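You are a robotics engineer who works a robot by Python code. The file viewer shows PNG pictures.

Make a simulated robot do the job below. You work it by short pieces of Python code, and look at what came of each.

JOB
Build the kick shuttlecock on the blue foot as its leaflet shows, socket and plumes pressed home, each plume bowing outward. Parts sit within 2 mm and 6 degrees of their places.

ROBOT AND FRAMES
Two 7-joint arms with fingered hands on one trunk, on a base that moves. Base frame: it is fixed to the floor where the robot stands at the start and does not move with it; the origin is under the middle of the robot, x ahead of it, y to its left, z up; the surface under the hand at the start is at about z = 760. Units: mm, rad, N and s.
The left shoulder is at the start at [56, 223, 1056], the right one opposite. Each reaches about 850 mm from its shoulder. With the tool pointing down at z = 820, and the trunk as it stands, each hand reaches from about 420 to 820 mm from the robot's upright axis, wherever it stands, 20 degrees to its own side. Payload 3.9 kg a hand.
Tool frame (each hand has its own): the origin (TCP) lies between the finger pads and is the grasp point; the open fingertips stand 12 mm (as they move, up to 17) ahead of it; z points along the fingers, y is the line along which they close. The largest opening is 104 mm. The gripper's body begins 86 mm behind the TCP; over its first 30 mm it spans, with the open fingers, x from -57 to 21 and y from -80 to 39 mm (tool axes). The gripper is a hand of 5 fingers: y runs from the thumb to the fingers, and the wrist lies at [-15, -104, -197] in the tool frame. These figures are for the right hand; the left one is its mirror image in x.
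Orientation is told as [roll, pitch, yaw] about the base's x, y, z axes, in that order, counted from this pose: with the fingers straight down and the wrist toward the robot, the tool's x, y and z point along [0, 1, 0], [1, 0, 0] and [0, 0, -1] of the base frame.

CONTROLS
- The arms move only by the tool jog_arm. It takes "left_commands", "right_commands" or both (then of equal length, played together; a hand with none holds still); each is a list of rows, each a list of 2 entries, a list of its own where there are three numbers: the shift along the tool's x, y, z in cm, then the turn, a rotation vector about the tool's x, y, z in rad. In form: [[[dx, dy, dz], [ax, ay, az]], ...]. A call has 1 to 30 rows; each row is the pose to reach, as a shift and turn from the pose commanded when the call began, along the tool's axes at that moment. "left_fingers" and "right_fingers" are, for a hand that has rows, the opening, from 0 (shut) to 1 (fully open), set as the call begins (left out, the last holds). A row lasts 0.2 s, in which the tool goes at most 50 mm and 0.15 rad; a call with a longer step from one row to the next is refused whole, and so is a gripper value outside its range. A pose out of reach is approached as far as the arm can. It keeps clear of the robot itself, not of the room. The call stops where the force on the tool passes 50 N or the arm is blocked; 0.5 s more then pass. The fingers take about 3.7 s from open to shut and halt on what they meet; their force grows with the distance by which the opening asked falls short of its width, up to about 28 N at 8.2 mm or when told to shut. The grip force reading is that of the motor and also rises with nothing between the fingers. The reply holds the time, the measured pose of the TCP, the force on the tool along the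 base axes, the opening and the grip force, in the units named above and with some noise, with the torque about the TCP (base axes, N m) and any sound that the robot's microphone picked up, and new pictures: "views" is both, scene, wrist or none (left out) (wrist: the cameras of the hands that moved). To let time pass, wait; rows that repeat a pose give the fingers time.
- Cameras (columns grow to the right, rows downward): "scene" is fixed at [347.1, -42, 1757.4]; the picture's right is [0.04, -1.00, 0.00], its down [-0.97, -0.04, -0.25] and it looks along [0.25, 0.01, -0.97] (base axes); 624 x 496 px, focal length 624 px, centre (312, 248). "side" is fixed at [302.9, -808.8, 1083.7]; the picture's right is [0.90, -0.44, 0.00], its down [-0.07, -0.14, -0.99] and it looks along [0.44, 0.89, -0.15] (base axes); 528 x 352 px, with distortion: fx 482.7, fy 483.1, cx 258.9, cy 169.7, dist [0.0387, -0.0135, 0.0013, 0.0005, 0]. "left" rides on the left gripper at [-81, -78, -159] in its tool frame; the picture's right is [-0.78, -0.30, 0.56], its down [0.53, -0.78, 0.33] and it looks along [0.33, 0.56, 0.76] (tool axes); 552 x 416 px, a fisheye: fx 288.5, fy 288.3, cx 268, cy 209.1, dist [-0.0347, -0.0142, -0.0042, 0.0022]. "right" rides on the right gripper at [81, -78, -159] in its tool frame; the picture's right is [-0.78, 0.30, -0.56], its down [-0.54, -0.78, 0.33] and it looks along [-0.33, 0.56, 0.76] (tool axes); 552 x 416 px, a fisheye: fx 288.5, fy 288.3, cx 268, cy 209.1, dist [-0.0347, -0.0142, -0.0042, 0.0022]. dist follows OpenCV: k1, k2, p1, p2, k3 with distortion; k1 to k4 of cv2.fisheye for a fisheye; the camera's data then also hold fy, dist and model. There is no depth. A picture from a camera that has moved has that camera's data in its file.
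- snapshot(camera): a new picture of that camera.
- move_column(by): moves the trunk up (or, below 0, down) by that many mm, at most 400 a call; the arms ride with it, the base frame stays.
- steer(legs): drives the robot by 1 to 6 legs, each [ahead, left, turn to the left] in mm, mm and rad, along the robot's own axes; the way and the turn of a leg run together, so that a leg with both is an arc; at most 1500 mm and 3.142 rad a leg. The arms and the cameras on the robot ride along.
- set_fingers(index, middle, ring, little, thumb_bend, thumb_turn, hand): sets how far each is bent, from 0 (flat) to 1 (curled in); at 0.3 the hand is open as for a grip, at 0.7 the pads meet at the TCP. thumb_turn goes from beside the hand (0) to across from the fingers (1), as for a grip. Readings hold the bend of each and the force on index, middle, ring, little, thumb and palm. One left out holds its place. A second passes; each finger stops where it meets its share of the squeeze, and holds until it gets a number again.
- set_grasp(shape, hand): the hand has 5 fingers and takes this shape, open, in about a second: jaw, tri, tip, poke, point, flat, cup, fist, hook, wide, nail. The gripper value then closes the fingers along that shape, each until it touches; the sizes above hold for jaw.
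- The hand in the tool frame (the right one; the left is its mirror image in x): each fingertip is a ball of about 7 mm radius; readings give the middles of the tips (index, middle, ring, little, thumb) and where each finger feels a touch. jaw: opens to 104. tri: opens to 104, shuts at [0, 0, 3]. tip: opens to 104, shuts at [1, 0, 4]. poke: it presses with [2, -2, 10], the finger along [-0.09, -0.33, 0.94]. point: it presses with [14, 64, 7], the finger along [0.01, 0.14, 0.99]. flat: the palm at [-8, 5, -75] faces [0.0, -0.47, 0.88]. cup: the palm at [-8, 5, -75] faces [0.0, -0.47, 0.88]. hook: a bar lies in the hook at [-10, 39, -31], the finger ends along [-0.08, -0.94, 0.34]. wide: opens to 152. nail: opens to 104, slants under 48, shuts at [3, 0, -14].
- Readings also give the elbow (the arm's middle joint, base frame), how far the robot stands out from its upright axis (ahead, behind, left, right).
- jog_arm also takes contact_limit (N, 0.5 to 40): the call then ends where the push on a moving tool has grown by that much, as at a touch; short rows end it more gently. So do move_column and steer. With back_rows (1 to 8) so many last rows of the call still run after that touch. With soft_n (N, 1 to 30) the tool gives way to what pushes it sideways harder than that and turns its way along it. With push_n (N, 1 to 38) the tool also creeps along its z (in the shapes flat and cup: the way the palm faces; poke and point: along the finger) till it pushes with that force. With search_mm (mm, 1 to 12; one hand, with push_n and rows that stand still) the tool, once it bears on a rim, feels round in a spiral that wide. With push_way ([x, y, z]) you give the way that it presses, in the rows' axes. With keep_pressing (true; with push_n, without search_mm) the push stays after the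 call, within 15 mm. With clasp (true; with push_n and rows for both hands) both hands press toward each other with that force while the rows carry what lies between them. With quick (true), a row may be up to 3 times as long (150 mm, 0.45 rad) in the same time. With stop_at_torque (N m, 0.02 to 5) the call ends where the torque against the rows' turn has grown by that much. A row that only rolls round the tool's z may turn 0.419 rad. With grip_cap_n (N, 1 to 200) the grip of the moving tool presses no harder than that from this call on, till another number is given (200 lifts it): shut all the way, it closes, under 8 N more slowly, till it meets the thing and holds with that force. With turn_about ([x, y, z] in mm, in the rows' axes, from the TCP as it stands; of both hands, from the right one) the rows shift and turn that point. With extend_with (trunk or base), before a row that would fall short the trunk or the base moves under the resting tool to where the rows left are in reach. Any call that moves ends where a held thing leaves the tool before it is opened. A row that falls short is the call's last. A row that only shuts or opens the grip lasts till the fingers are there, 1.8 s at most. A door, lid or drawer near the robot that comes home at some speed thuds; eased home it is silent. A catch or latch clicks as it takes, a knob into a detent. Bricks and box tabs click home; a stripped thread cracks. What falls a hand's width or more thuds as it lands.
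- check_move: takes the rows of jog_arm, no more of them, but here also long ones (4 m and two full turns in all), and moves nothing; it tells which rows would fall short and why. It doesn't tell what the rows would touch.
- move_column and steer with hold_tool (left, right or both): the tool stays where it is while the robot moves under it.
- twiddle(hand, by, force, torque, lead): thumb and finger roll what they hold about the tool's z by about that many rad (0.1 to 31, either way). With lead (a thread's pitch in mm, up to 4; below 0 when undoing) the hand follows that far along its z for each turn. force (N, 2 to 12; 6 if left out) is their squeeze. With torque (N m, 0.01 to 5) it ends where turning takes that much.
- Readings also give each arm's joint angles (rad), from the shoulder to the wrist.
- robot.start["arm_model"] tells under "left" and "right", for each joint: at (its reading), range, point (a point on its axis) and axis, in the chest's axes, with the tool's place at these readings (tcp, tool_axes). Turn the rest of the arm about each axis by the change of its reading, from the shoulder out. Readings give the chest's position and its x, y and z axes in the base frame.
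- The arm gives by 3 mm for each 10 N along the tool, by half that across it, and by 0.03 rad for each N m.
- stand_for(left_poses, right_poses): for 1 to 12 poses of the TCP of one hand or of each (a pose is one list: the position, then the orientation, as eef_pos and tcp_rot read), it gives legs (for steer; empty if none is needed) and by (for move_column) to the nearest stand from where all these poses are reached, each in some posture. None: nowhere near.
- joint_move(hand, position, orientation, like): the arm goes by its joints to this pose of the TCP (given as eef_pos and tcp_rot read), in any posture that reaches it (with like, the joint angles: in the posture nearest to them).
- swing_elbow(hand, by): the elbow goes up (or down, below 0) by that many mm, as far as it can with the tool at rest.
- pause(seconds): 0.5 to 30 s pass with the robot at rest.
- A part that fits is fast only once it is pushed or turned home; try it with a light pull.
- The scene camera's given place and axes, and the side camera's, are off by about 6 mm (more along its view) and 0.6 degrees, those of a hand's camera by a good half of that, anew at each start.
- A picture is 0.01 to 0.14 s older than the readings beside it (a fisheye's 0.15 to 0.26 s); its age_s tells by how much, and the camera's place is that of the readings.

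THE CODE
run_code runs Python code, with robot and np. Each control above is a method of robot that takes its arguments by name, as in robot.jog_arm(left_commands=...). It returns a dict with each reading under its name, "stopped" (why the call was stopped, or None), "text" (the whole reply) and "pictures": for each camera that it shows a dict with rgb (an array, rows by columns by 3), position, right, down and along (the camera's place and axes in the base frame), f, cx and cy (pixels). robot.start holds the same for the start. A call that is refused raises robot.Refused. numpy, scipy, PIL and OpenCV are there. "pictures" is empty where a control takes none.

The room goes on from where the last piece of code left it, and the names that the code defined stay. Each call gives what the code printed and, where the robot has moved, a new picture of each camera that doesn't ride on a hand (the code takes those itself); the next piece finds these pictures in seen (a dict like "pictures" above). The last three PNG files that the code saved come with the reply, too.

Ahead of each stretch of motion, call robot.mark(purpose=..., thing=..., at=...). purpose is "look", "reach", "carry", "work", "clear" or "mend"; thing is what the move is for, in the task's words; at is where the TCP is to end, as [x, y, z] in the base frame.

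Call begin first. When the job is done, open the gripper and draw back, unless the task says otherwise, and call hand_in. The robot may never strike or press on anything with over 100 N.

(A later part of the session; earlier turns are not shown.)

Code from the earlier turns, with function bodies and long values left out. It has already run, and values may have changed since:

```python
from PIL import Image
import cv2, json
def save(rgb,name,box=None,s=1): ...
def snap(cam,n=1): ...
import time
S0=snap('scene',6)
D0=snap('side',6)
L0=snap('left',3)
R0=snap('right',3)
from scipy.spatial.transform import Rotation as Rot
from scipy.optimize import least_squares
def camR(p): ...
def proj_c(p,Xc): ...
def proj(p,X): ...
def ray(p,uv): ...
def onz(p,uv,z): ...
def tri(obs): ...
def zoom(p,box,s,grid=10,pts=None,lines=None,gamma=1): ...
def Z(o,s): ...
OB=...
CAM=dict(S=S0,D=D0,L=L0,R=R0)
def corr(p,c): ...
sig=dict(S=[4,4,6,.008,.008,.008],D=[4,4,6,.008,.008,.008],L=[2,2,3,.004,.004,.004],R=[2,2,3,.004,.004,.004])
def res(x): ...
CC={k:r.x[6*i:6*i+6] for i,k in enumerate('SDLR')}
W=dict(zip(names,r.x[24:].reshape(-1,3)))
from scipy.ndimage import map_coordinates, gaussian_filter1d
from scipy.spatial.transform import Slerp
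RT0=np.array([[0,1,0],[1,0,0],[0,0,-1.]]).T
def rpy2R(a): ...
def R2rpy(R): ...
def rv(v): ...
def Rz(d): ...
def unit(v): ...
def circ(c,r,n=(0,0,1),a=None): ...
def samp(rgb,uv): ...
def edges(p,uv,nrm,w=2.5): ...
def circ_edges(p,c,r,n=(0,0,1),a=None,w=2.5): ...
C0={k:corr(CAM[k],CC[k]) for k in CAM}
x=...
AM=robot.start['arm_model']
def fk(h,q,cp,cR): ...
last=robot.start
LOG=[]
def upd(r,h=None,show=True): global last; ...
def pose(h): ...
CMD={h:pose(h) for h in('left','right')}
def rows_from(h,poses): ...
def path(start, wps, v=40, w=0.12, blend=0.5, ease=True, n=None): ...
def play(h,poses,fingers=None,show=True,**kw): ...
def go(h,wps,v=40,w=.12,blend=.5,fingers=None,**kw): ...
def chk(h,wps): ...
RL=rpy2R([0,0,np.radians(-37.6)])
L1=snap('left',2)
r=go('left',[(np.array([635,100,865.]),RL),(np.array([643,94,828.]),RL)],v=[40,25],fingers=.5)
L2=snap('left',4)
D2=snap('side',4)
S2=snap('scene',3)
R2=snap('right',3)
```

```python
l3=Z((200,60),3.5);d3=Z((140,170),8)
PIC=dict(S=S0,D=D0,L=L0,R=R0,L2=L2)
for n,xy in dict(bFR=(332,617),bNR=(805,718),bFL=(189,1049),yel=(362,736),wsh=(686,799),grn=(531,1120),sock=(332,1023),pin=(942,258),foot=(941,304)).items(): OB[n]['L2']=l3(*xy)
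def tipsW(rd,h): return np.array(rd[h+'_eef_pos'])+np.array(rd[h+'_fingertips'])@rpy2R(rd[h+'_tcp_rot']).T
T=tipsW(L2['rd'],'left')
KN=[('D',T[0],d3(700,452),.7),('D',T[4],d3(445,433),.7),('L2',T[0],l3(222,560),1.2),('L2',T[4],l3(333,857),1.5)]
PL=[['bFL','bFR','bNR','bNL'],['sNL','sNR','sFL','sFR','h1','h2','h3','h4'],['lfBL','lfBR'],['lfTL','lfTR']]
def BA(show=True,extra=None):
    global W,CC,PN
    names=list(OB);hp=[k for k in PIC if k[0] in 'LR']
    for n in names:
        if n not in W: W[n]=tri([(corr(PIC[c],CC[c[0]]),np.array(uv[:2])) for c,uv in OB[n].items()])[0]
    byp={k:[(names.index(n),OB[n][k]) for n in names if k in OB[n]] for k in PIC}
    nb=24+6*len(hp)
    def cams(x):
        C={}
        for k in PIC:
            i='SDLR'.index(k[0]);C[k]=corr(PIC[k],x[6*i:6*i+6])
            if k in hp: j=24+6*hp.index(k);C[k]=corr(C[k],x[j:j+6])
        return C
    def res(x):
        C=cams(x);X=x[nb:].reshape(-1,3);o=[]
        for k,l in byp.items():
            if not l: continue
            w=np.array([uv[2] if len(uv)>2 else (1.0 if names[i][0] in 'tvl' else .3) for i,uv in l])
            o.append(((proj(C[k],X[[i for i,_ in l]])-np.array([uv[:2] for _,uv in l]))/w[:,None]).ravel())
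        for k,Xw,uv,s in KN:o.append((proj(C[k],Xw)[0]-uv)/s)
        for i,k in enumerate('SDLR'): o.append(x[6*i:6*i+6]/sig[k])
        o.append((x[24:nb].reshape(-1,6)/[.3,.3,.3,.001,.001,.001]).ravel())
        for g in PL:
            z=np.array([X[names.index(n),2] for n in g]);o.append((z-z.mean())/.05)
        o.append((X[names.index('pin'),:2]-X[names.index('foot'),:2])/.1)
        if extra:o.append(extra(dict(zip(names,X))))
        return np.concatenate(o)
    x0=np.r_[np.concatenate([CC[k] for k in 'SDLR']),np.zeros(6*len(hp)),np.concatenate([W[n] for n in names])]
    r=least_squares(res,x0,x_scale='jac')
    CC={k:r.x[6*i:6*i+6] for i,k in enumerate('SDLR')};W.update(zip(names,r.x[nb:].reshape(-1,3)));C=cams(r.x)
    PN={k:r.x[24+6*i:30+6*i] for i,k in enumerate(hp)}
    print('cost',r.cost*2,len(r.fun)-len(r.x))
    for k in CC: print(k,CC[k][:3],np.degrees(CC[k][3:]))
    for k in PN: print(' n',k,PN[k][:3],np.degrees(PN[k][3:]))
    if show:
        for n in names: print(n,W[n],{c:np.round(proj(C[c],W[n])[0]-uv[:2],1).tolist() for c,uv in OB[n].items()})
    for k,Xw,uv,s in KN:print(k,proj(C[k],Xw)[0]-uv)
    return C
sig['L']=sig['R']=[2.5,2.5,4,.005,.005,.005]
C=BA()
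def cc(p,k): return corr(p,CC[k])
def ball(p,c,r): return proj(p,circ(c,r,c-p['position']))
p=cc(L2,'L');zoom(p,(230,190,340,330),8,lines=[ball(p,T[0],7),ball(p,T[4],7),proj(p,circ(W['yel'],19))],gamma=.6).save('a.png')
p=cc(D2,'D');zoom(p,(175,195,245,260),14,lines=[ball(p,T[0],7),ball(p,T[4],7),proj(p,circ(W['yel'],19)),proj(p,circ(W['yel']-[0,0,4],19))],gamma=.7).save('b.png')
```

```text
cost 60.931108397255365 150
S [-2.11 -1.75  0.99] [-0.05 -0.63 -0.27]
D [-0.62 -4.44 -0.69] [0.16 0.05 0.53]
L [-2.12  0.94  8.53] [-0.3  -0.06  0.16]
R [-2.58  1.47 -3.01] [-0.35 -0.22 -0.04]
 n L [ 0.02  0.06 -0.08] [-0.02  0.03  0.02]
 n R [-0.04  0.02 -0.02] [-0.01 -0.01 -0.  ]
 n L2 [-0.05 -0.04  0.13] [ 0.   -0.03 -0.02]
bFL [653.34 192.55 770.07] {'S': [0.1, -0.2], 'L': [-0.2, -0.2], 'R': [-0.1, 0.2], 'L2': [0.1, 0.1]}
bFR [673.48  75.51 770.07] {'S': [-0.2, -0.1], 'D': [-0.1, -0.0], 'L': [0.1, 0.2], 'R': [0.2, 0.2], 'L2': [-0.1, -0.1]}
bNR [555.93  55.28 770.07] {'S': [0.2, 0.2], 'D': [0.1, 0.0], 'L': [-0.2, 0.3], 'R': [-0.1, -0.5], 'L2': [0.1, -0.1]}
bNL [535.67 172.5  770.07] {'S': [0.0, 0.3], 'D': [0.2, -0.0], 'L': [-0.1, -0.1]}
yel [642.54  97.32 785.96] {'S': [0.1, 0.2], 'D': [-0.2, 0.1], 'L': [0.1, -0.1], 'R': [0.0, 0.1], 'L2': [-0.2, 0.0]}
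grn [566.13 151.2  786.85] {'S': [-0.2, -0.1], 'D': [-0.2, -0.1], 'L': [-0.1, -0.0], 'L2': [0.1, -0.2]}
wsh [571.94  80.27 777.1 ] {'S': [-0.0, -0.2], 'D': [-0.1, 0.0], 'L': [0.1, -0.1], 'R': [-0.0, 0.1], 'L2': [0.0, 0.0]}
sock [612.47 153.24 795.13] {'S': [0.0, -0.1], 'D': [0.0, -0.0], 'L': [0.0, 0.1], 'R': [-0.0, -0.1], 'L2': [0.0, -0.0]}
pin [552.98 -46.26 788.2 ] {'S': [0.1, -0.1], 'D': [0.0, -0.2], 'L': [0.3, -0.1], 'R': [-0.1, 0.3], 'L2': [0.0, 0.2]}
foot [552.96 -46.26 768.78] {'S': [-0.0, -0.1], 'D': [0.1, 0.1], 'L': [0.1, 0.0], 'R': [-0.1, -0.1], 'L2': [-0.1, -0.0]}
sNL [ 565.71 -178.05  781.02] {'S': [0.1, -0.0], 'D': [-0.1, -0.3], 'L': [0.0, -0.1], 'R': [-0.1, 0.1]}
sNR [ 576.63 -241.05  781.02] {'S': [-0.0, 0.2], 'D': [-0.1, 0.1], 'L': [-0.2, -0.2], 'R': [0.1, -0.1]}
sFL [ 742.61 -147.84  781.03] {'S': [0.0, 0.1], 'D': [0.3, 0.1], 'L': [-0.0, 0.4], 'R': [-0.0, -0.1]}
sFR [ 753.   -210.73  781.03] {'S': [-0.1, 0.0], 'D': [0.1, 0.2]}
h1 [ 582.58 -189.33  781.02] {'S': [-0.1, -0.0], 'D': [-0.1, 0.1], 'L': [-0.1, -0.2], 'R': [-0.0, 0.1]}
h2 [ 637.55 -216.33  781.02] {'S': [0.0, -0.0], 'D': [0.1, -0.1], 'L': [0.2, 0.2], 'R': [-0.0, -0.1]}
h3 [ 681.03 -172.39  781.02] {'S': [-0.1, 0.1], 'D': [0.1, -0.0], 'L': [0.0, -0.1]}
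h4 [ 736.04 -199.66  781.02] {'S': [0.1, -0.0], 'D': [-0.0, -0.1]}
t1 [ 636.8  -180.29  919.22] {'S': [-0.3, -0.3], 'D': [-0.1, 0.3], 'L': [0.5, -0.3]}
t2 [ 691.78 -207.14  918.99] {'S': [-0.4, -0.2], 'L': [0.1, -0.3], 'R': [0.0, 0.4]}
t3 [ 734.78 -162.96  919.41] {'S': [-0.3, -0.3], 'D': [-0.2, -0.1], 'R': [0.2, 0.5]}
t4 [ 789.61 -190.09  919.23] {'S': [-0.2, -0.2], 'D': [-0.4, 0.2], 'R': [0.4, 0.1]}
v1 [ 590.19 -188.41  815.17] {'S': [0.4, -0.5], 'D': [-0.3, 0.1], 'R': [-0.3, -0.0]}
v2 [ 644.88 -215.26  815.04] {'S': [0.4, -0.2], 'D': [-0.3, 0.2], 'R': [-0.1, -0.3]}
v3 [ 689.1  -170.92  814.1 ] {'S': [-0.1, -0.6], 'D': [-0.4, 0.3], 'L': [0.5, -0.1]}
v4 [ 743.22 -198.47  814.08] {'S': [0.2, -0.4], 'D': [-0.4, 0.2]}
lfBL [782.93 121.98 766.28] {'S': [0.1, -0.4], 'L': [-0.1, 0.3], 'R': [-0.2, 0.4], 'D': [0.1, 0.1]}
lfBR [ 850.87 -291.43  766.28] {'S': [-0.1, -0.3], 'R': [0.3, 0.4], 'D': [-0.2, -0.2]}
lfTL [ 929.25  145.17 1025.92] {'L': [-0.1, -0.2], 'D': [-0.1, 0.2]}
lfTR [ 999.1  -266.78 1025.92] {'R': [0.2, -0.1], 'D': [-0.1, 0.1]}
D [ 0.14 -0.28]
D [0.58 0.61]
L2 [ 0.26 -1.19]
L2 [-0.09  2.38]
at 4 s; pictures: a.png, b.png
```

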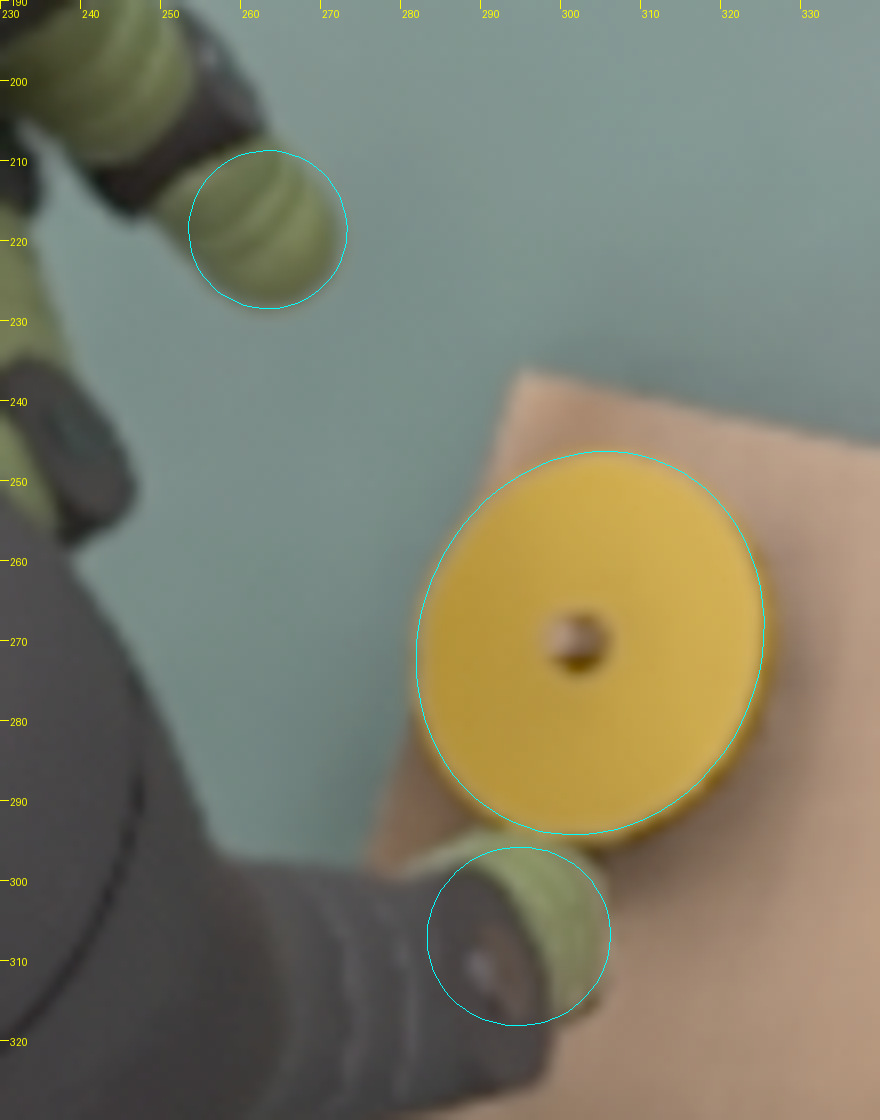

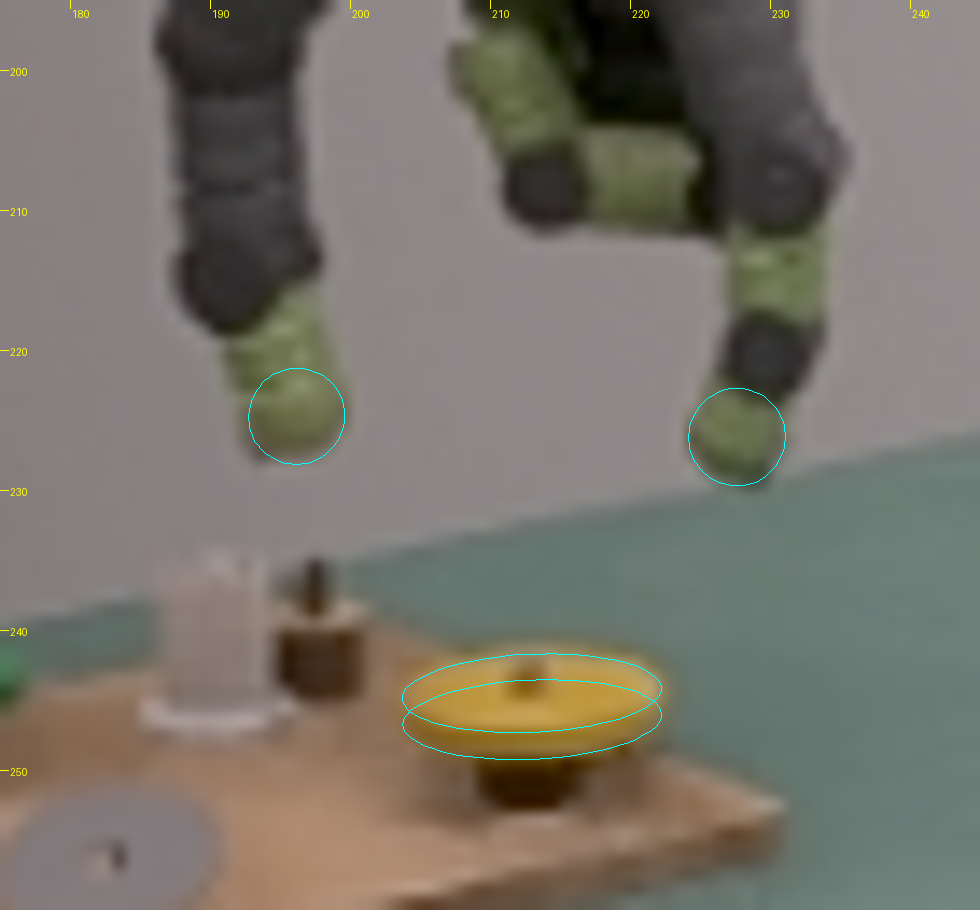

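```python
def rebase(h): CMD[h]=pose(h)
def shots(cams='LD',n=3):
    o=[]
    for k in cams:
        p=snap(dict(L='left',R='right',D='side',S='scene')[k],n);p['rd']=LOG[-1];p['k']=k;del p['r'];o.append(p)
    return o
def around(p,X,hw,s,**kw):
    u,v=proj(p,X)[0];return zoom(p,(int(u-hw),int(v-hw),int(u-hw)+2*hw,int(v-hw)+2*hw),s,**kw)
def hcat(ims,name):
    o=Image.new('RGB',(sum(i.width for i in ims),max(i.height for i in ims)));x=0
    for i in ims:o.paste(i,(x,0));x+=i.width
    o.save(name)
rebase('left')
tgt=np.r_[W['yel'][:2],787.4]+.7*RL[:,0]+.3*RL[:,1]
robot.mark(purpose='reach',thing='yellow disc',at=tgt.tolist())
r=go('left',[(tgt+[0,0,15],RL),(tgt,RL)],v=[14,10]);print(tgt)
L3,D3=shots();T=tipsW(last,'left')
p=cc(L3,'L');a=around(p,W['yel'],60,7,lines=[ball(p,T[0],7),ball(p,T[4],7.5),proj(p,circ(W['yel'],19))],gamma=.6)
p=cc(D3,'D');b=around(p,W['yel'],30,14,lines=[ball(p,T[0],7),ball(p,T[4],7.5),proj(p,circ(W['yel'],19))],gamma=.7)
hcat([a,b],'a.png');print(T[[0,4]])
```

```text
t 5.9 stopped: None | [("left joints allow a turn about the tool's z of", [1.047, -2.269])]
left pos [644.6, 95.7, 785.5] rot [-0.006, -0.001, -0.658] F [0.0, 0.2, 0.1] T [0.0, 0.03, -0.04] w 51.3 gf 0.1 ff [0.0, 0.1, 0.0, 0.0, 0.0, 0.0]
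   tips [[-1.2, 33.2, 3.4], [8.9, -3.6, -47.2], [25.1, -7.1, -55.4], [35.9, -8.5, -62.6], [-0.3, -33.9, 3.7]] bend [0.5, 0.93, 0.95, 0.96, 0.51, 1.0] q [1.286, 0.466, -1.037, 1.333, 1.066, -1.119, 0.063]
[643.21  97.69 787.4 ]
[[670.12  74.43 782.14]
 [617.58 116.17 781.77]]
at 6 s; pictures: scene, side, a.png
```

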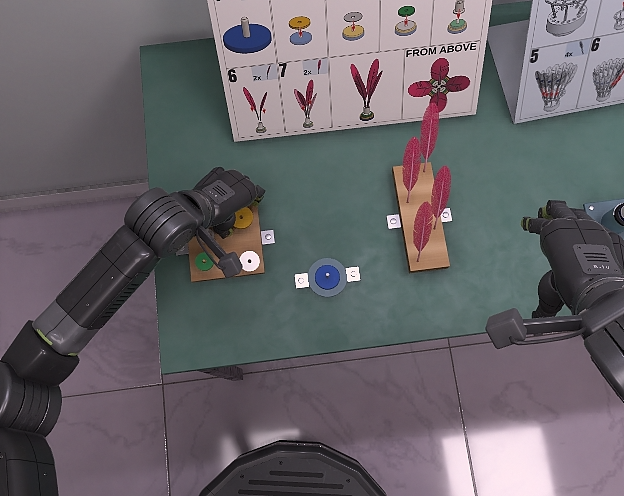

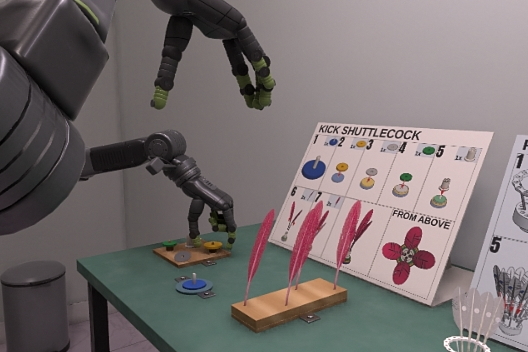

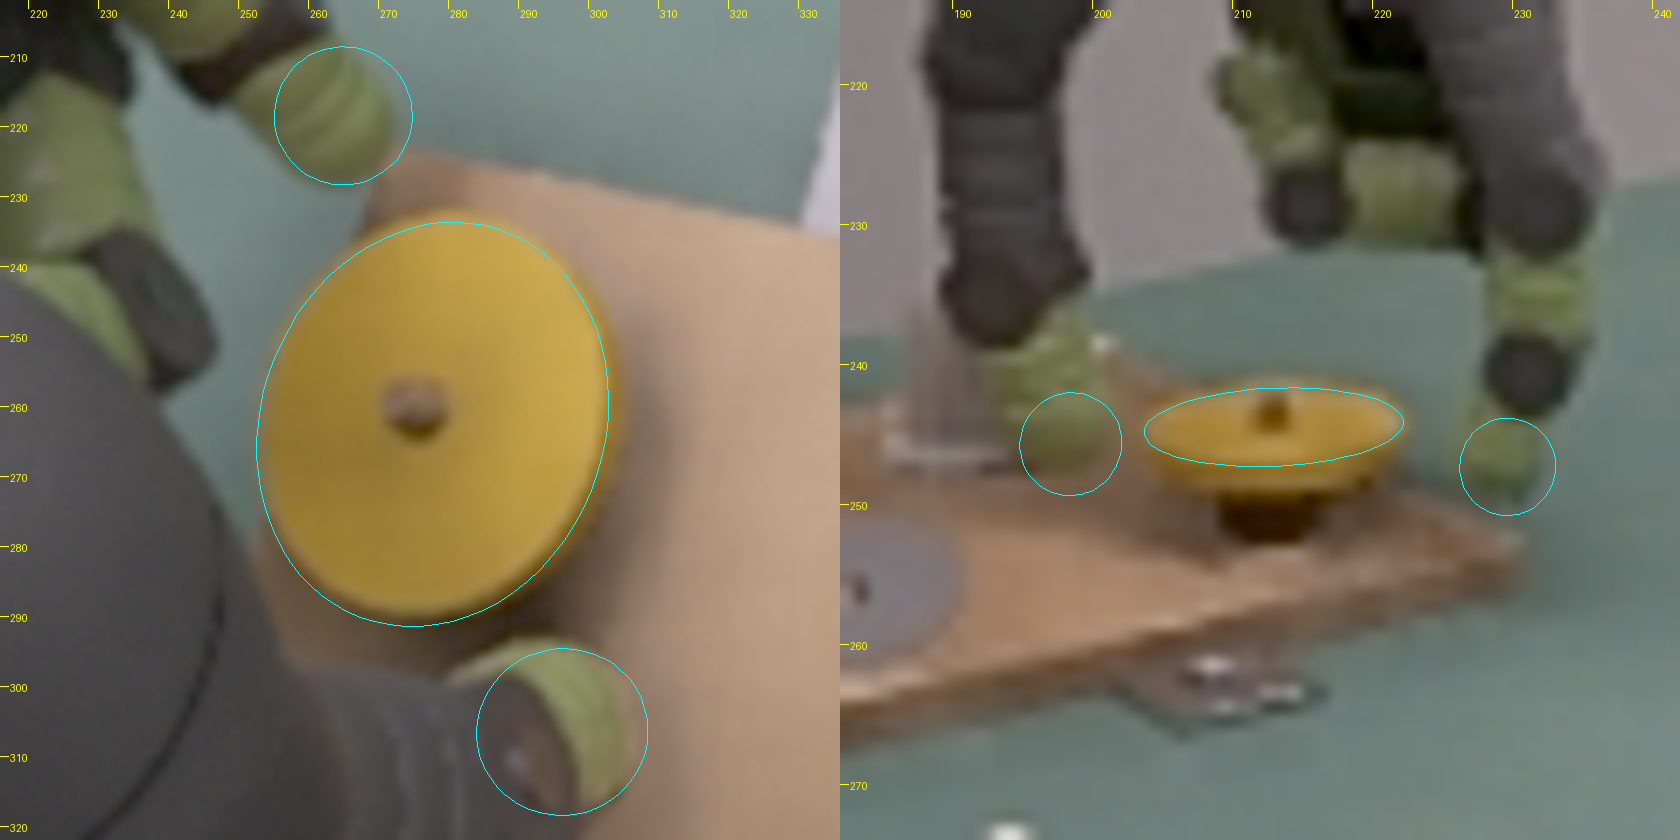

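```python
L0['rd']=robot.start;L1['rd']=LOG[0];R0['rd']=robot.start
for p in (L0,L1,L2,L3):
    rd=p['rd'];Rt=rpy2R(rd['left_tcp_rot']);print((p['position']-rd['left_eef_pos'])@Rt,(camR(p)@Rt*1000).ravel())
for p in (R0,R2):
    rd=p['rd'];Rt=rpy2R(rd['right_tcp_rot']);print((p['position']-rd['right_eef_pos'])@Rt,(camR(p)@Rt*1000).ravel())
MT={}
for h in('left','right'):
    pc=robot.start['pictures'][h];Rt=rpy2R(robot.start[h+'_tcp_rot']);MT[h]=((pc['position']-robot.start[h+'_eef_pos'])@Rt,camR(pc)@Rt)
def toolpose(p,h):
    Rt=camR(p).T@MT[h][1];return p['position']-Rt@MT[h][0],Rt
for p in (L1,L2,L3,snap('left')):
    a,b=toolpose(p,'left');print(a,R2rpy(b)*1000)
r=robot.check_move(left_commands=[[[0,0,0],[0,0,0]]]);print(r)
```

```text
[ -80.06  -79.86 -158.04] [-776.26 -293.15  558.11  533.52 -777.09  333.89  335.82  556.95  759.63]
[ -80.16  -79.76 -158.04] [-776.13 -293.34  558.19  533.41 -777.52  333.08  336.3   556.26  759.92]
[ -80.68  -79.26 -158.59] [-777.66 -297.51  553.84  534.01 -777.49  332.18  331.77  554.08  763.49]
[ -80.96  -79.31 -159.3 ] [-775.74 -295.76  557.45  533.99 -778.38  330.12  336.27  553.77  761.75]
[  80.74  -78.23 -157.57] [-777.06  294.92 -556.06 -534.43 -775.84  335.35 -332.51  557.76  760.49]
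[  79.76  -76.18 -156.14] [-775.2   296.57 -557.78 -536.72 -774.87  333.93 -333.17  558.24  759.85]
[ 482.45  210.09 1052.37] [ 0.4   2.77 -1.69]
[640.18  94.79 830.37] [   1.29    8.74 -658.2 ]
[644.03  95.14 786.48] [  -5.21    3.3  -658.29]
[644.03  95.14 786.48] [  -5.21    3.3  -658.29]
{'stopped': None, 'text': 'every row is in reach\nleft fingertips at the last pose, as now bent (base frame): [[670.0, 75.0, 782.0], [646.0, 106.0, 833.0], [654.0, 121.0, 841.0], [660.0, 130.0, 848.0], [617.0, 117.0, 783.0]]', 'every row is in reach': '', 'left fingertips at the last pose, as now bent (base frame)': [[670.0, 75.0, 782.0], [646.0, 106.0, 833.0], [654.0, 121.0, 841.0], [660.0, 130.0, 848.0], [617.0, 117.0, 783.0]], 'pictures': {}}
at 6 s; pictures: scene, side
```

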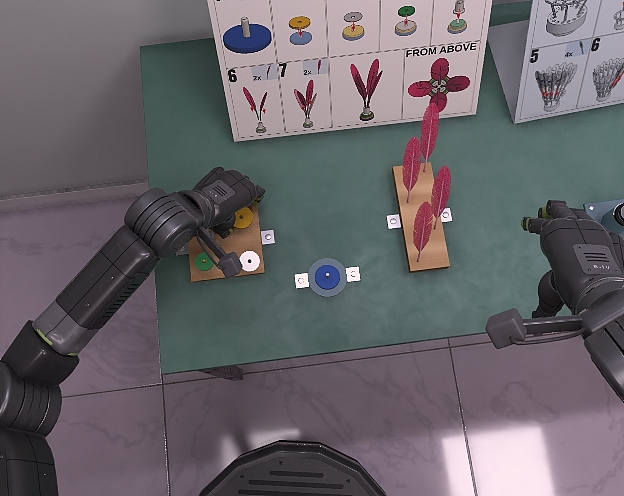

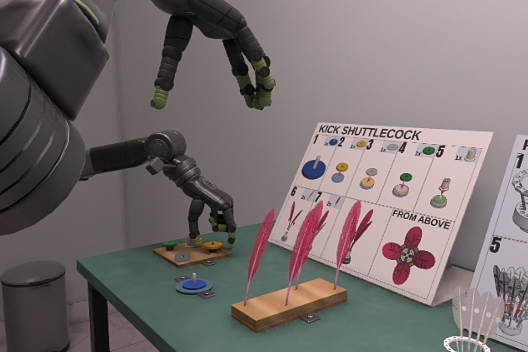

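```python
R3,=shots('R')
def flow(p,q,uv,win=21):
    a=cv2.cvtColor(p['rgb'],cv2.COLOR_RGB2GRAY);b=cv2.cvtColor(q['rgb'],cv2.COLOR_RGB2GRAY)
    u,st,e=cv2.calcOpticalFlowPyrLK(a,b,np.float32(uv-.5),None,winSize=(win,win),maxLevel=2,criteria=(3,50,1e-3));return u+.5
X=np.array([W[n] for n in('pin','sNL','sNR','lfBR','lfTR','h2')])
for q in(R2,R3):
    u0=proj(cc(R0,'R'),X);print('pred',(proj(cc(q,'R'),X)-u0).ravel());print('seen',(flow(R0,q,u0)-u0).ravel())
    a,b=toolpose(q,'right');print(a,R2rpy(b)*1000,q['rd']['right_eef_pos'],q['rd']['right_tcp_rot'],q['position'])
for rd in [robot.start]+LOG:
    for h in('left','right'):
        p,R,pts=fk(h,rd[h+'_joint angles'],np.array(rd['chest position']),np.array(rd['chest axes']).T);print(h,p,R2rpy(R)*1000,rd[h+'_eef_pos'],rd['chest position'])
```

```text
pred [-0.97 -0.77 -1.01 -0.52 -0.94 -0.38 -0.25 -0.44  0.14 -0.65 -0.79 -0.49]
seen [-0.35 -0.34 -0.22 -0.31 -0.18 -0.3  -0.02 -0.33  0.04 -0.52 -0.15 -0.64]
[ 505.06 -275.8  1081.23] [-1.3   5.24  1.95] [502.9, -274.6, 1082.5] [0.001, 0.005, 0.0] [ 427.5 -195.  1239.1]
pred [-1.   -0.74 -1.04 -0.48 -0.97 -0.34 -0.27 -0.39  0.12 -0.6  -0.82 -0.45]
seen [-0.31 -0.41 -0.18 -0.29 -0.3  -0.36 -0.03 -0.58 -0.43 -0.39  0.04 -0.89]
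[ 505.1  -275.8  1081.25] [-1.34  5.06  2.05] [502.9, -274.6, 1082.5] [0.001, 0.005, 0.0] [ 427.5 -195.  1239.1]
left [ 479.11  209.69 1052.75] [ 1.03 -1.6  -0.14] [482.4, 210.4, 1052.4] [17.9, -1.3, 1061.2]
right [ 501.53 -275.1  1082.95] [ 0.48 -1.64 -1.1 ] [503.9, -273.9, 1082.4] [17.9, -1.3, 1061.2]
left [ 479.42  209.52 1052.82] [ 0.1  -0.6   0.29] [482.5, 210.1, 1052.4] [17.9, -1.3, 1061.2]
right [ 501.23 -274.89 1082.83] [-0.   -0.51  1.92] [504.0, -274.2, 1082.2] [17.9, -1.3, 1061.2]
left [639.73  95.31 832.76] [   3.84    0.52 -656.11] [641.0, 95.9, 830.5] [19.0, -1.1, 1061.8]
right [ 501.81 -274.63 1082.91] [1.27 2.44 0.97] [502.9, -274.6, 1082.5] [19.0, -1.1, 1061.8]
left [642.83  96.23 788.03] [  -2.32   -1.   -655.52] [644.6, 95.7, 785.5] [19.1, -1.2, 1061.8]
right [ 501.91 -274.73 1082.91] [1.27 2.44 0.97] [502.9, -274.6, 1082.5] [19.1, -1.2, 1061.8]
at 6 s; pictures: none, as the robot has not moved
```

```python
def hold(h,fingers,n=1,**kw): return play(h,[CMD[h]]*n,fingers,**kw)
r=hold('left',0,grip_cap_n=8)
L4,D4=shots();T=tipsW(last,'left')
p=cc(L4,'L');a=around(p,W['yel'],60,7,gamma=.6)
p=cc(D4,'D');b=around(p,W['yel'],30,14,lines=[proj(p,circ(W['yel'],19))],gamma=.7)
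hcat([a,b],'a.png');print(T[[0,4]])
```

```text
t 7.7 stopped: None | [('left_mean force', [-0.01, -0.02, -0.02]), ('left_touch', [[0.6, 17.4, 4.0], None, None, None, [0.7, -18.2, 2.7]]), ('right_mean force', [0.04, 0.05, 0.0]), ("left joints allow a turn about the tool's z of", [1.047, -2.269])]
left pos [644.6, 96.1, 785.4] rot [-0.004, -0.001, -0.658] F [0.2, -0.7, 1.2] T [0.02, 0.01, -0.01] w 33.2 gf 8.0 ff [6.8, 0.0, 0.1, 0.0, 7.0, 0.1]
   tips [[0.1, 23.2, 3.5], [9.5, -5.0, -54.0], [24.4, -7.4, -60.4], [36.5, -7.4, -68.0], [-0.5, -24.2, 2.7]] bend [0.58, 0.97, 0.99, 1.0, 0.57, 1.0] q [1.286, 0.466, -1.037, 1.333, 1.066, -1.119, 0.063]
[[663.01  81.98 781.92]
 [625.14 110.49 782.68]]
at 8 s; pictures: scene, side, a.png
```

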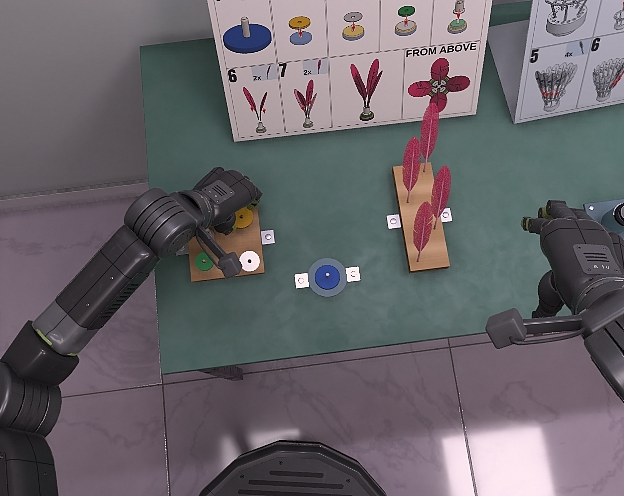

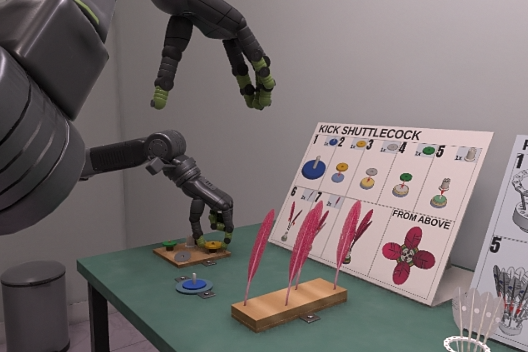

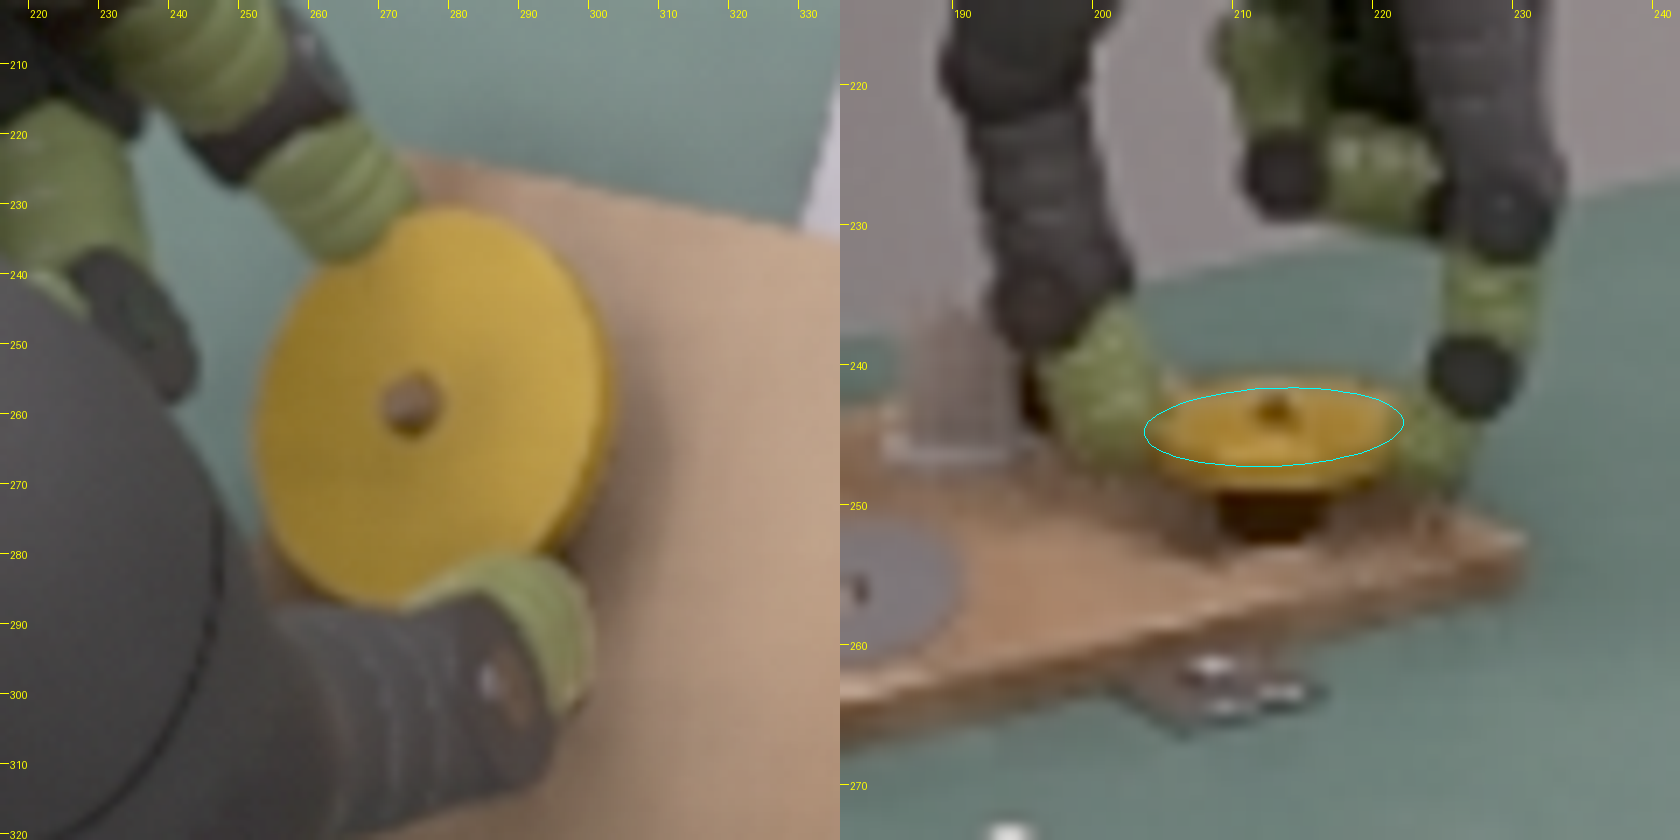

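```python
g0=CMD['left'][0].copy()
d=np.r_[W['pin'][:2]-W['yel'][:2],0]
robot.mark(purpose='carry',thing='yellow disc',at=(g0+d+[0,0,-11]).tolist())
r=go('left',[(g0+[0,0,14],RL),(g0+[0,0,30]+d*.08,RL),(g0+d*.95+[0,0,28],RL),(g0+d+[0,0,11],RL)],v=[8,14,30,10])
L5,D5,S5,R5=shots('LDSR',4)
def view3(X,ims,name='a.png',lines=None,pts=None,hw=dict(L=45,R=45,D=22,S=22),size=660,gamma=.7):
    o=[]
    for q in ims:
        p=q.get('fit') or cc(q,q['k']);w=hw[q['k']]
        o.append(around(p,X,w,size/2/w,gamma=gamma,lines=None if lines is None else [proj(p,l) for l in lines],pts=None if pts is None else proj(p,np.array(pts))))
    hcat(o,name)
view3(W['pin'],[L5,D5],pts=[W['pin']]);view3(W['pin'],[S5,R5],'b.png',pts=[W['pin']])
```

```text
t 10.4 stopped: None | [('left_touch', [[0.0, 17.2, 4.4], None, None, None, [0.8, -19.2, 3.0]]), ("left joints allow a turn about the tool's z of", [1.745, -2.269])]
left pos [553.4, -47.8, 796.6] rot [-0.004, -0.001, -0.658] F [-0.5, -0.5, 0.1] T [0.0, 0.02, 0.0] w 33.1 gf 8.1 ff [6.8, 0.1, 0.0, 0.1, 6.9, 0.1]
   tips [[0.1, 23.2, 3.5], [8.9, -3.8, -58.1], [24.9, -4.8, -64.9], [36.2, -5.5, -71.5], [-0.5, -24.2, 2.7]] bend [0.58, 1.0, 1.0, 1.0, 0.57, 1.0] q [1.274, 0.269, -1.147, 1.593, 0.81, -1.276, 0.515]
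at 10 s; pictures: scene, side, a.png, b.png
```

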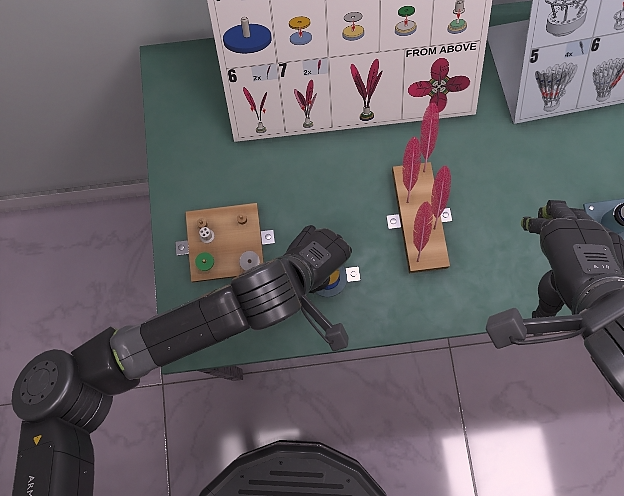

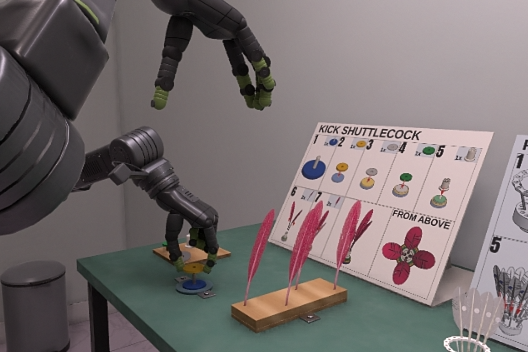

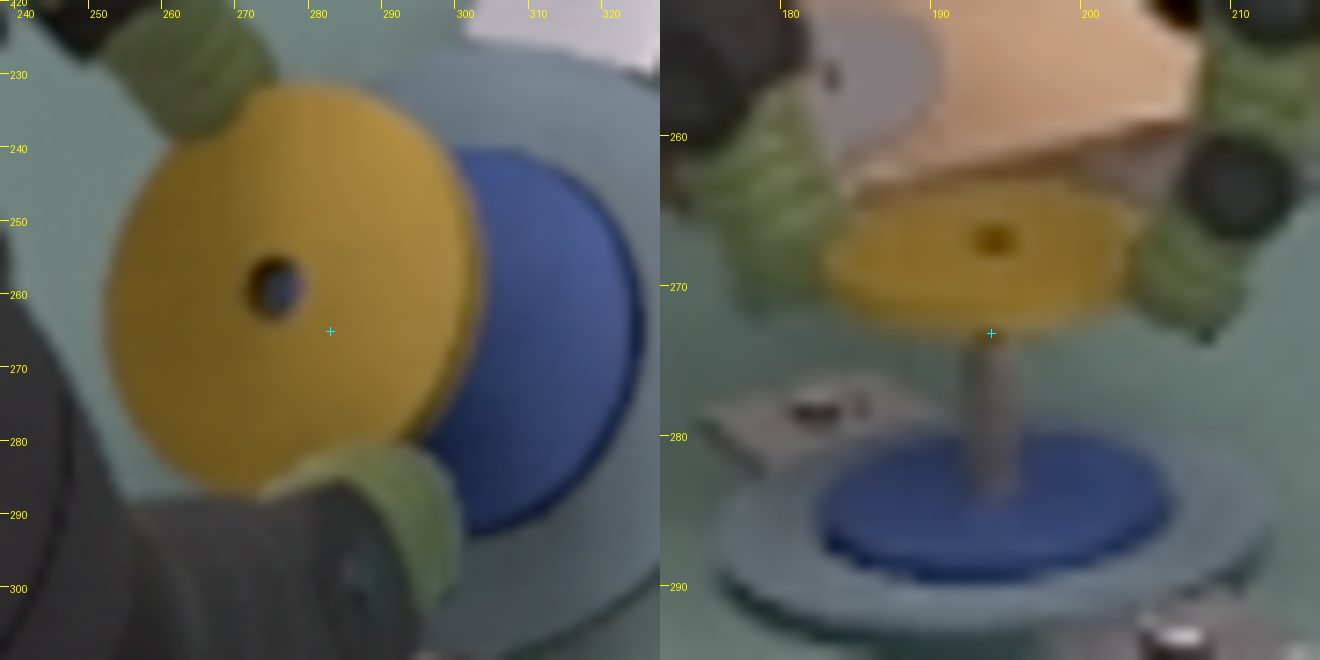

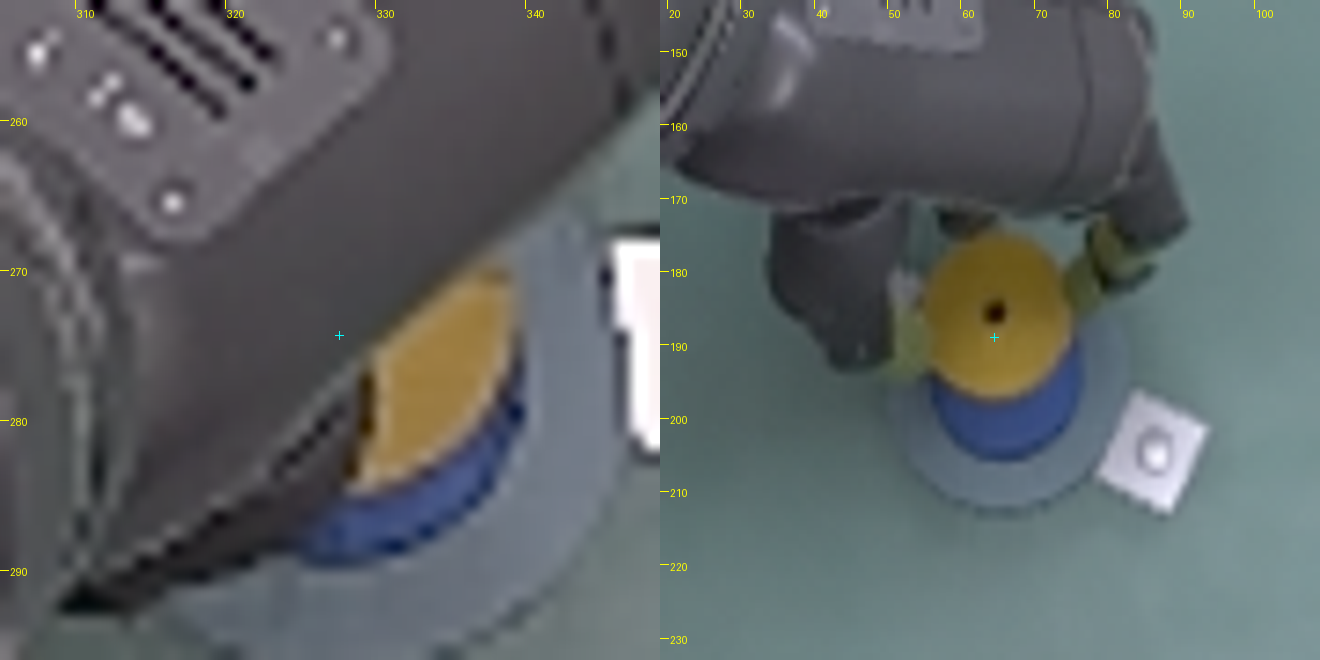

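```python
th0=np.radians(9.75)
def Ryaw(t): return rv([0,0,t])
bc=np.mean([W[n] for n in PL[0]],0);sc=np.mean([W[n] for n in PL[1][:4]],0)
ey=Ryaw(th0)[:,1]
G0=dict(th=[th0],board=[*bc,59.5,59.5],stand=[*sc,89.6,32],nest=[*W['foot'][:2],766,31.5],foot=[*W['foot'],20],tab=[763,11,81,53,54],
        lf=list(np.concatenate([W[n] for n in('lfBL','lfBR','lfTR','lfTL')])))
def gpack(G): return np.concatenate([np.array(v,float) for v in G.values()])
def gunpack(x):
    o={};i=0
    for k,v in G0.items():o[k]=x[i:i+len(v)];i+=len(v)
    return o
def model(G):
    # points, outward normals (horizontal), tangents, thickness of the side
    R=Ryaw(G['th'][0]);ex,ey=R[:,0],R[:,1];P=[];N=[];Tg=[];H=[];ID=[]
    def line(c,t,half,n,h,id,m=None):
        s=np.linspace(-1,1,m)*(half-2.5);P.append(c+np.outer(s,t));N.append(np.tile(n,(m,1)));Tg.append(np.tile(t,(m,1)));H.extend([h]*m);ID.extend([id]*m)
    for k,h,m1,m2 in(('board',8,14,14),('stand',20,8,18)):
        c=np.array(G[k][:3]);a,b=G[k][3:5]
        for s in(1,-1):line(c+s*a*ex,ey,b,s*ex,h,k,m1);line(c+s*b*ey,ex,a,s*ey,h,k,m2)
    for k,h in(('nest',5),('foot',3)):
        a=np.linspace(0,2*np.pi,48,endpoint=False);n=np.c_[np.cos(a),np.sin(a),0*a]
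        P.append(np.array(G[k][:3])+G[k][3]*n);N.append(n);Tg.append(np.c_[-np.sin(a),np.cos(a),0*a]);H.extend([h]*48);ID.extend([k]*48)
    z,w=G['tab'][:2]
    for k,d in zip(('board','nest','stand'),G['tab'][2:]):
        c=np.r_[G[k][:2],z]
        for s in(1,-1):
            line(c+s*d*ey,ex,w,s*ey,1.5,'tab',4)
            for q in(1,-1):line(c+s*(d-9)*ey+q*w*ex,ey,9,q*ex,1.5,'tab',3)
    L=np.array(G['lf']).reshape(4,3)
    for i in range(4):
        a,b=L[i],L[(i+1)%4];line((a+b)/2,unit(b-a),np.linalg.norm(b-a)/2,unit((a+b)/2-L.mean(0)),0,'lf',14)
    return np.concatenate(P),np.concatenate(N),np.concatenate(Tg),np.array(H),np.array(ID)
def match(p,M,w=3,skip=()):
    P,N,Tg,H,ID=M;uv=proj(p,P);t=proj(p,P+Tg*.5)-uv;n=np.c_[t[:,1],-t[:,0]];n/=np.linalg.norm(n,axis=1)[:,None]
    n*=np.sign(((proj(p,P+N*.5)-uv)*n).sum(1))[:,None]
    hh,ww=p['rgb'].shape[:2];Xc=(P-p['position'])@camR(p).T
    ok=(uv[:,0]>6)&(uv[:,0]<ww-6)&(uv[:,1]>6)&(uv[:,1]<hh-6)&(Xc[:,2]>.5*np.linalg.norm(Xc,axis=1))&~np.isin(ID,skip)
    if p.get('model')=='fisheye':ok&=np.hypot(uv[:,0]-p['cx'],uv[:,1]-p['cy'])<290
    front=(((p['position']-P)*N).sum(1)>0)&(H>0)
    tt=np.arange(-w-1,w+1.01,.1);c=samp(p['rgb'],uv[:,None,:]+tt[None,:,None]*n[:,None,:])
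    d=gaussian_filter1d(c,5,axis=1,order=1)*10;g=np.linalg.norm(d,axis=2)
    g[front]*=(d[front].sum(2)<0)
    g[:,:10]=0;g[:,-10:]=0;i=g.argmax(1);gm=g[np.arange(len(P)),i];ok&=(i>10)&(i<len(tt)-11)&(gm>7)
    e=uv+tt[i][:,None]*n;ci=samp(p['rgb'],e-2*n);co=samp(p['rgb'],e+2*n)
    wood=(ID=='board')|(ID=='stand')
    ok&=np.where(wood,(ci[:,0]>ci[:,1]*1.15)&(ci[:,1]>ci[:,2]*1.05)&(ci[:,2]>ci[:,0]*.35),True)
    ok&=np.where(ID=='foot',(ci[:,2]>ci[:,0]*1.6)&(co[:,2]>co[:,0]*1.1),True)
    ok&=np.where(ID=='nest',(ci[:,2]>ci[:,0]*1.12)&(ci[:,1]>ci[:,0]*1.05),True)
    ok&=np.where(ID=='lf',ci.min(1)>110,True)
    ok&=np.where((ID=='tab'),(ci[:,0]>ci[:,1]*.97)&(ci[:,2]>ci[:,1]*.95),True)
    ok&=np.where((~front|(ID=='tab'))&(ID!='lf')&(ID!='foot'),(co[:,1]>co[:,0]*1.05)&(co[:,2]>co[:,0]),True)
    return np.nonzero(ok)[0],e[ok],n[ok],np.where(ID[ok]=='tab',.5,.3)
def eres(p,P,m): 
    i,e,n,s=m;return ((proj(p,P[i])-e)*n).sum(1)/s
def rob(r): return np.sign(r)*np.sqrt(2.25*np.log1p(r*r/2.25))
PS=np.array([.8,.8,.8,.003,.003,.003])
def EBA(pics,its=(4,2.5,2),known=()):
    global G,CC,MOD
    hp=[i for i,p in enumerate(pics) if p['k'] in 'LR'];nb=24+6*len(hp)
    x=np.r_[np.concatenate([CC[k] for k in 'SDLR']),np.concatenate([pics[i].get('pn',np.zeros(6)) for i in hp]),gpack(G)]
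    def cams(x):
        o=[]
        for i,p in enumerate(pics):
            j='SDLR'.index(p['k']);q=corr(p,x[6*j:6*j+6])
            if i in hp:j=24+6*hp.index(i);q=corr(q,x[j:j+6])
            o.append(q)
        return o
    for w in its:
        M=model(gunpack(x[nb:]));ms=[match(q,M,w,q.get('skip',())) for q in cams(x)]
        def res(x):
            P=model(gunpack(x[nb:]))[0];cs=cams(x)
            o=[rob(eres(q,P,m)) for q,m in zip(cs,ms)]
            o+=[x[6*i:6*i+6]/sig[k] for i,k in enumerate('SDLR')]+[(x[24:nb].reshape(-1,6)/PS).ravel(),(x[nb:]-gpack(G0))/8]
            for i,Xw,uv,s in known:o.append((proj(cs[i],Xw)[0]-uv)/s)
            return np.concatenate(o)
        r=least_squares(res,x,x_scale='jac',max_nfev=12);x=r.x
        print('cost',2*r.cost,len(r.fun),[len(m[0]) for m in ms])
    G=gunpack(x[nb:]);MOD=model(G);CC={k:x[6*i:6*i+6] for i,k in enumerate('SDLR')}
    for k in CC: print(k,CC[k][:3],np.degrees(CC[k][3:]))
    for i,(p,q) in enumerate(zip(pics,cams(x))):
        q.pop('fit',None);p['fit']=q;p['m']=ms[i]
        if i in hp:j=24+6*hp.index(i);p['pn']=x[j:j+6];print(' n',i,p['k'],p['pn'][:3],np.degrees(p['pn'][3:]))
    print(G,np.degrees(G['th']))
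for p,k in((S0,'S'),(D0,'D'),(L0,'L'),(R0,'R'),(L2,'L'),(R2,'R')):p['k']=k
G=gunpack(gpack(G0));t=time.time()
PICS=[S0,D0,L0,R0,L2,L3,L5,R5]
KNOWN=[(1,k[1],k[2],1.) for k in KN[:2]]+[(4,k[1],k[2],2.) for k in KN[2:]]
EBA(PICS,known=KNOWN);print(time.time()-t)
zoom(L5['fit'],(150,0,552,416),3,50,pts=L5['m'][1]).save('a.png')
```

```text
cost 920.879932799475 1772 [266, 216, 231, 226, 241, 188, 154, 146]
cost 865.5493989234682 1844 [268, 224, 246, 240, 240, 196, 174, 152]
cost 845.2016248786583 1854 [268, 228, 250, 240, 244, 194, 174, 152]
S [-3.2  -0.76 -3.19] [ 0.04 -0.57 -0.32]
D [ 1.24 -4.29 -5.27] [0.19 0.   0.42]
L [-2.33  3.07  7.47] [-0.07 -0.23  0.09]
R [-1.39  3.39 -4.19] [-0.11 -0.17  0.01]
 n 2 L [ 0.28  0.98 -0.03] [ 0.04  0.05 -0.06]
 n 3 R [0.27 0.   0.33] [-0.02 -0.02 -0.06]
 n 4 L [ 0.67 -0.78  1.9 ] [ 0.02 -0.11  0.  ]
 n 5 L [ 0.09 -0.38 -1.07] [-0.04 -0.02 -0.04]
 n 6 L [-1.28  0.5  -0.5 ] [-0.04  0.    0.12]
 n 7 R [-0.42  0.34 -0.49] [-0.01 -0.04  0.07]
{'th': array([0.17]), 'board': array([605.44, 124.92, 768.76,  59.91,  59.87]), 'stand': array([ 660.82, -195.52,  780.17,   90.36,   32.22]), 'nest': array([553.79, -46.38, 765.4 ,  31.96]), 'foot': array([553.83, -46.29, 768.2 ,  19.67]), 'tab': array([763.48,  11.5 ,  81.7 ,  52.6 ,  53.48]), 'lf': array([ 784.08,  123.1 ,  765.88,  852.64, -292.55,  766.17, 1001.48, -268.03, 1026.94,  933.06,  147.93, 1026.17])} [9.8]
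5.529982089996338
at 10 s; pictures: a.png
```

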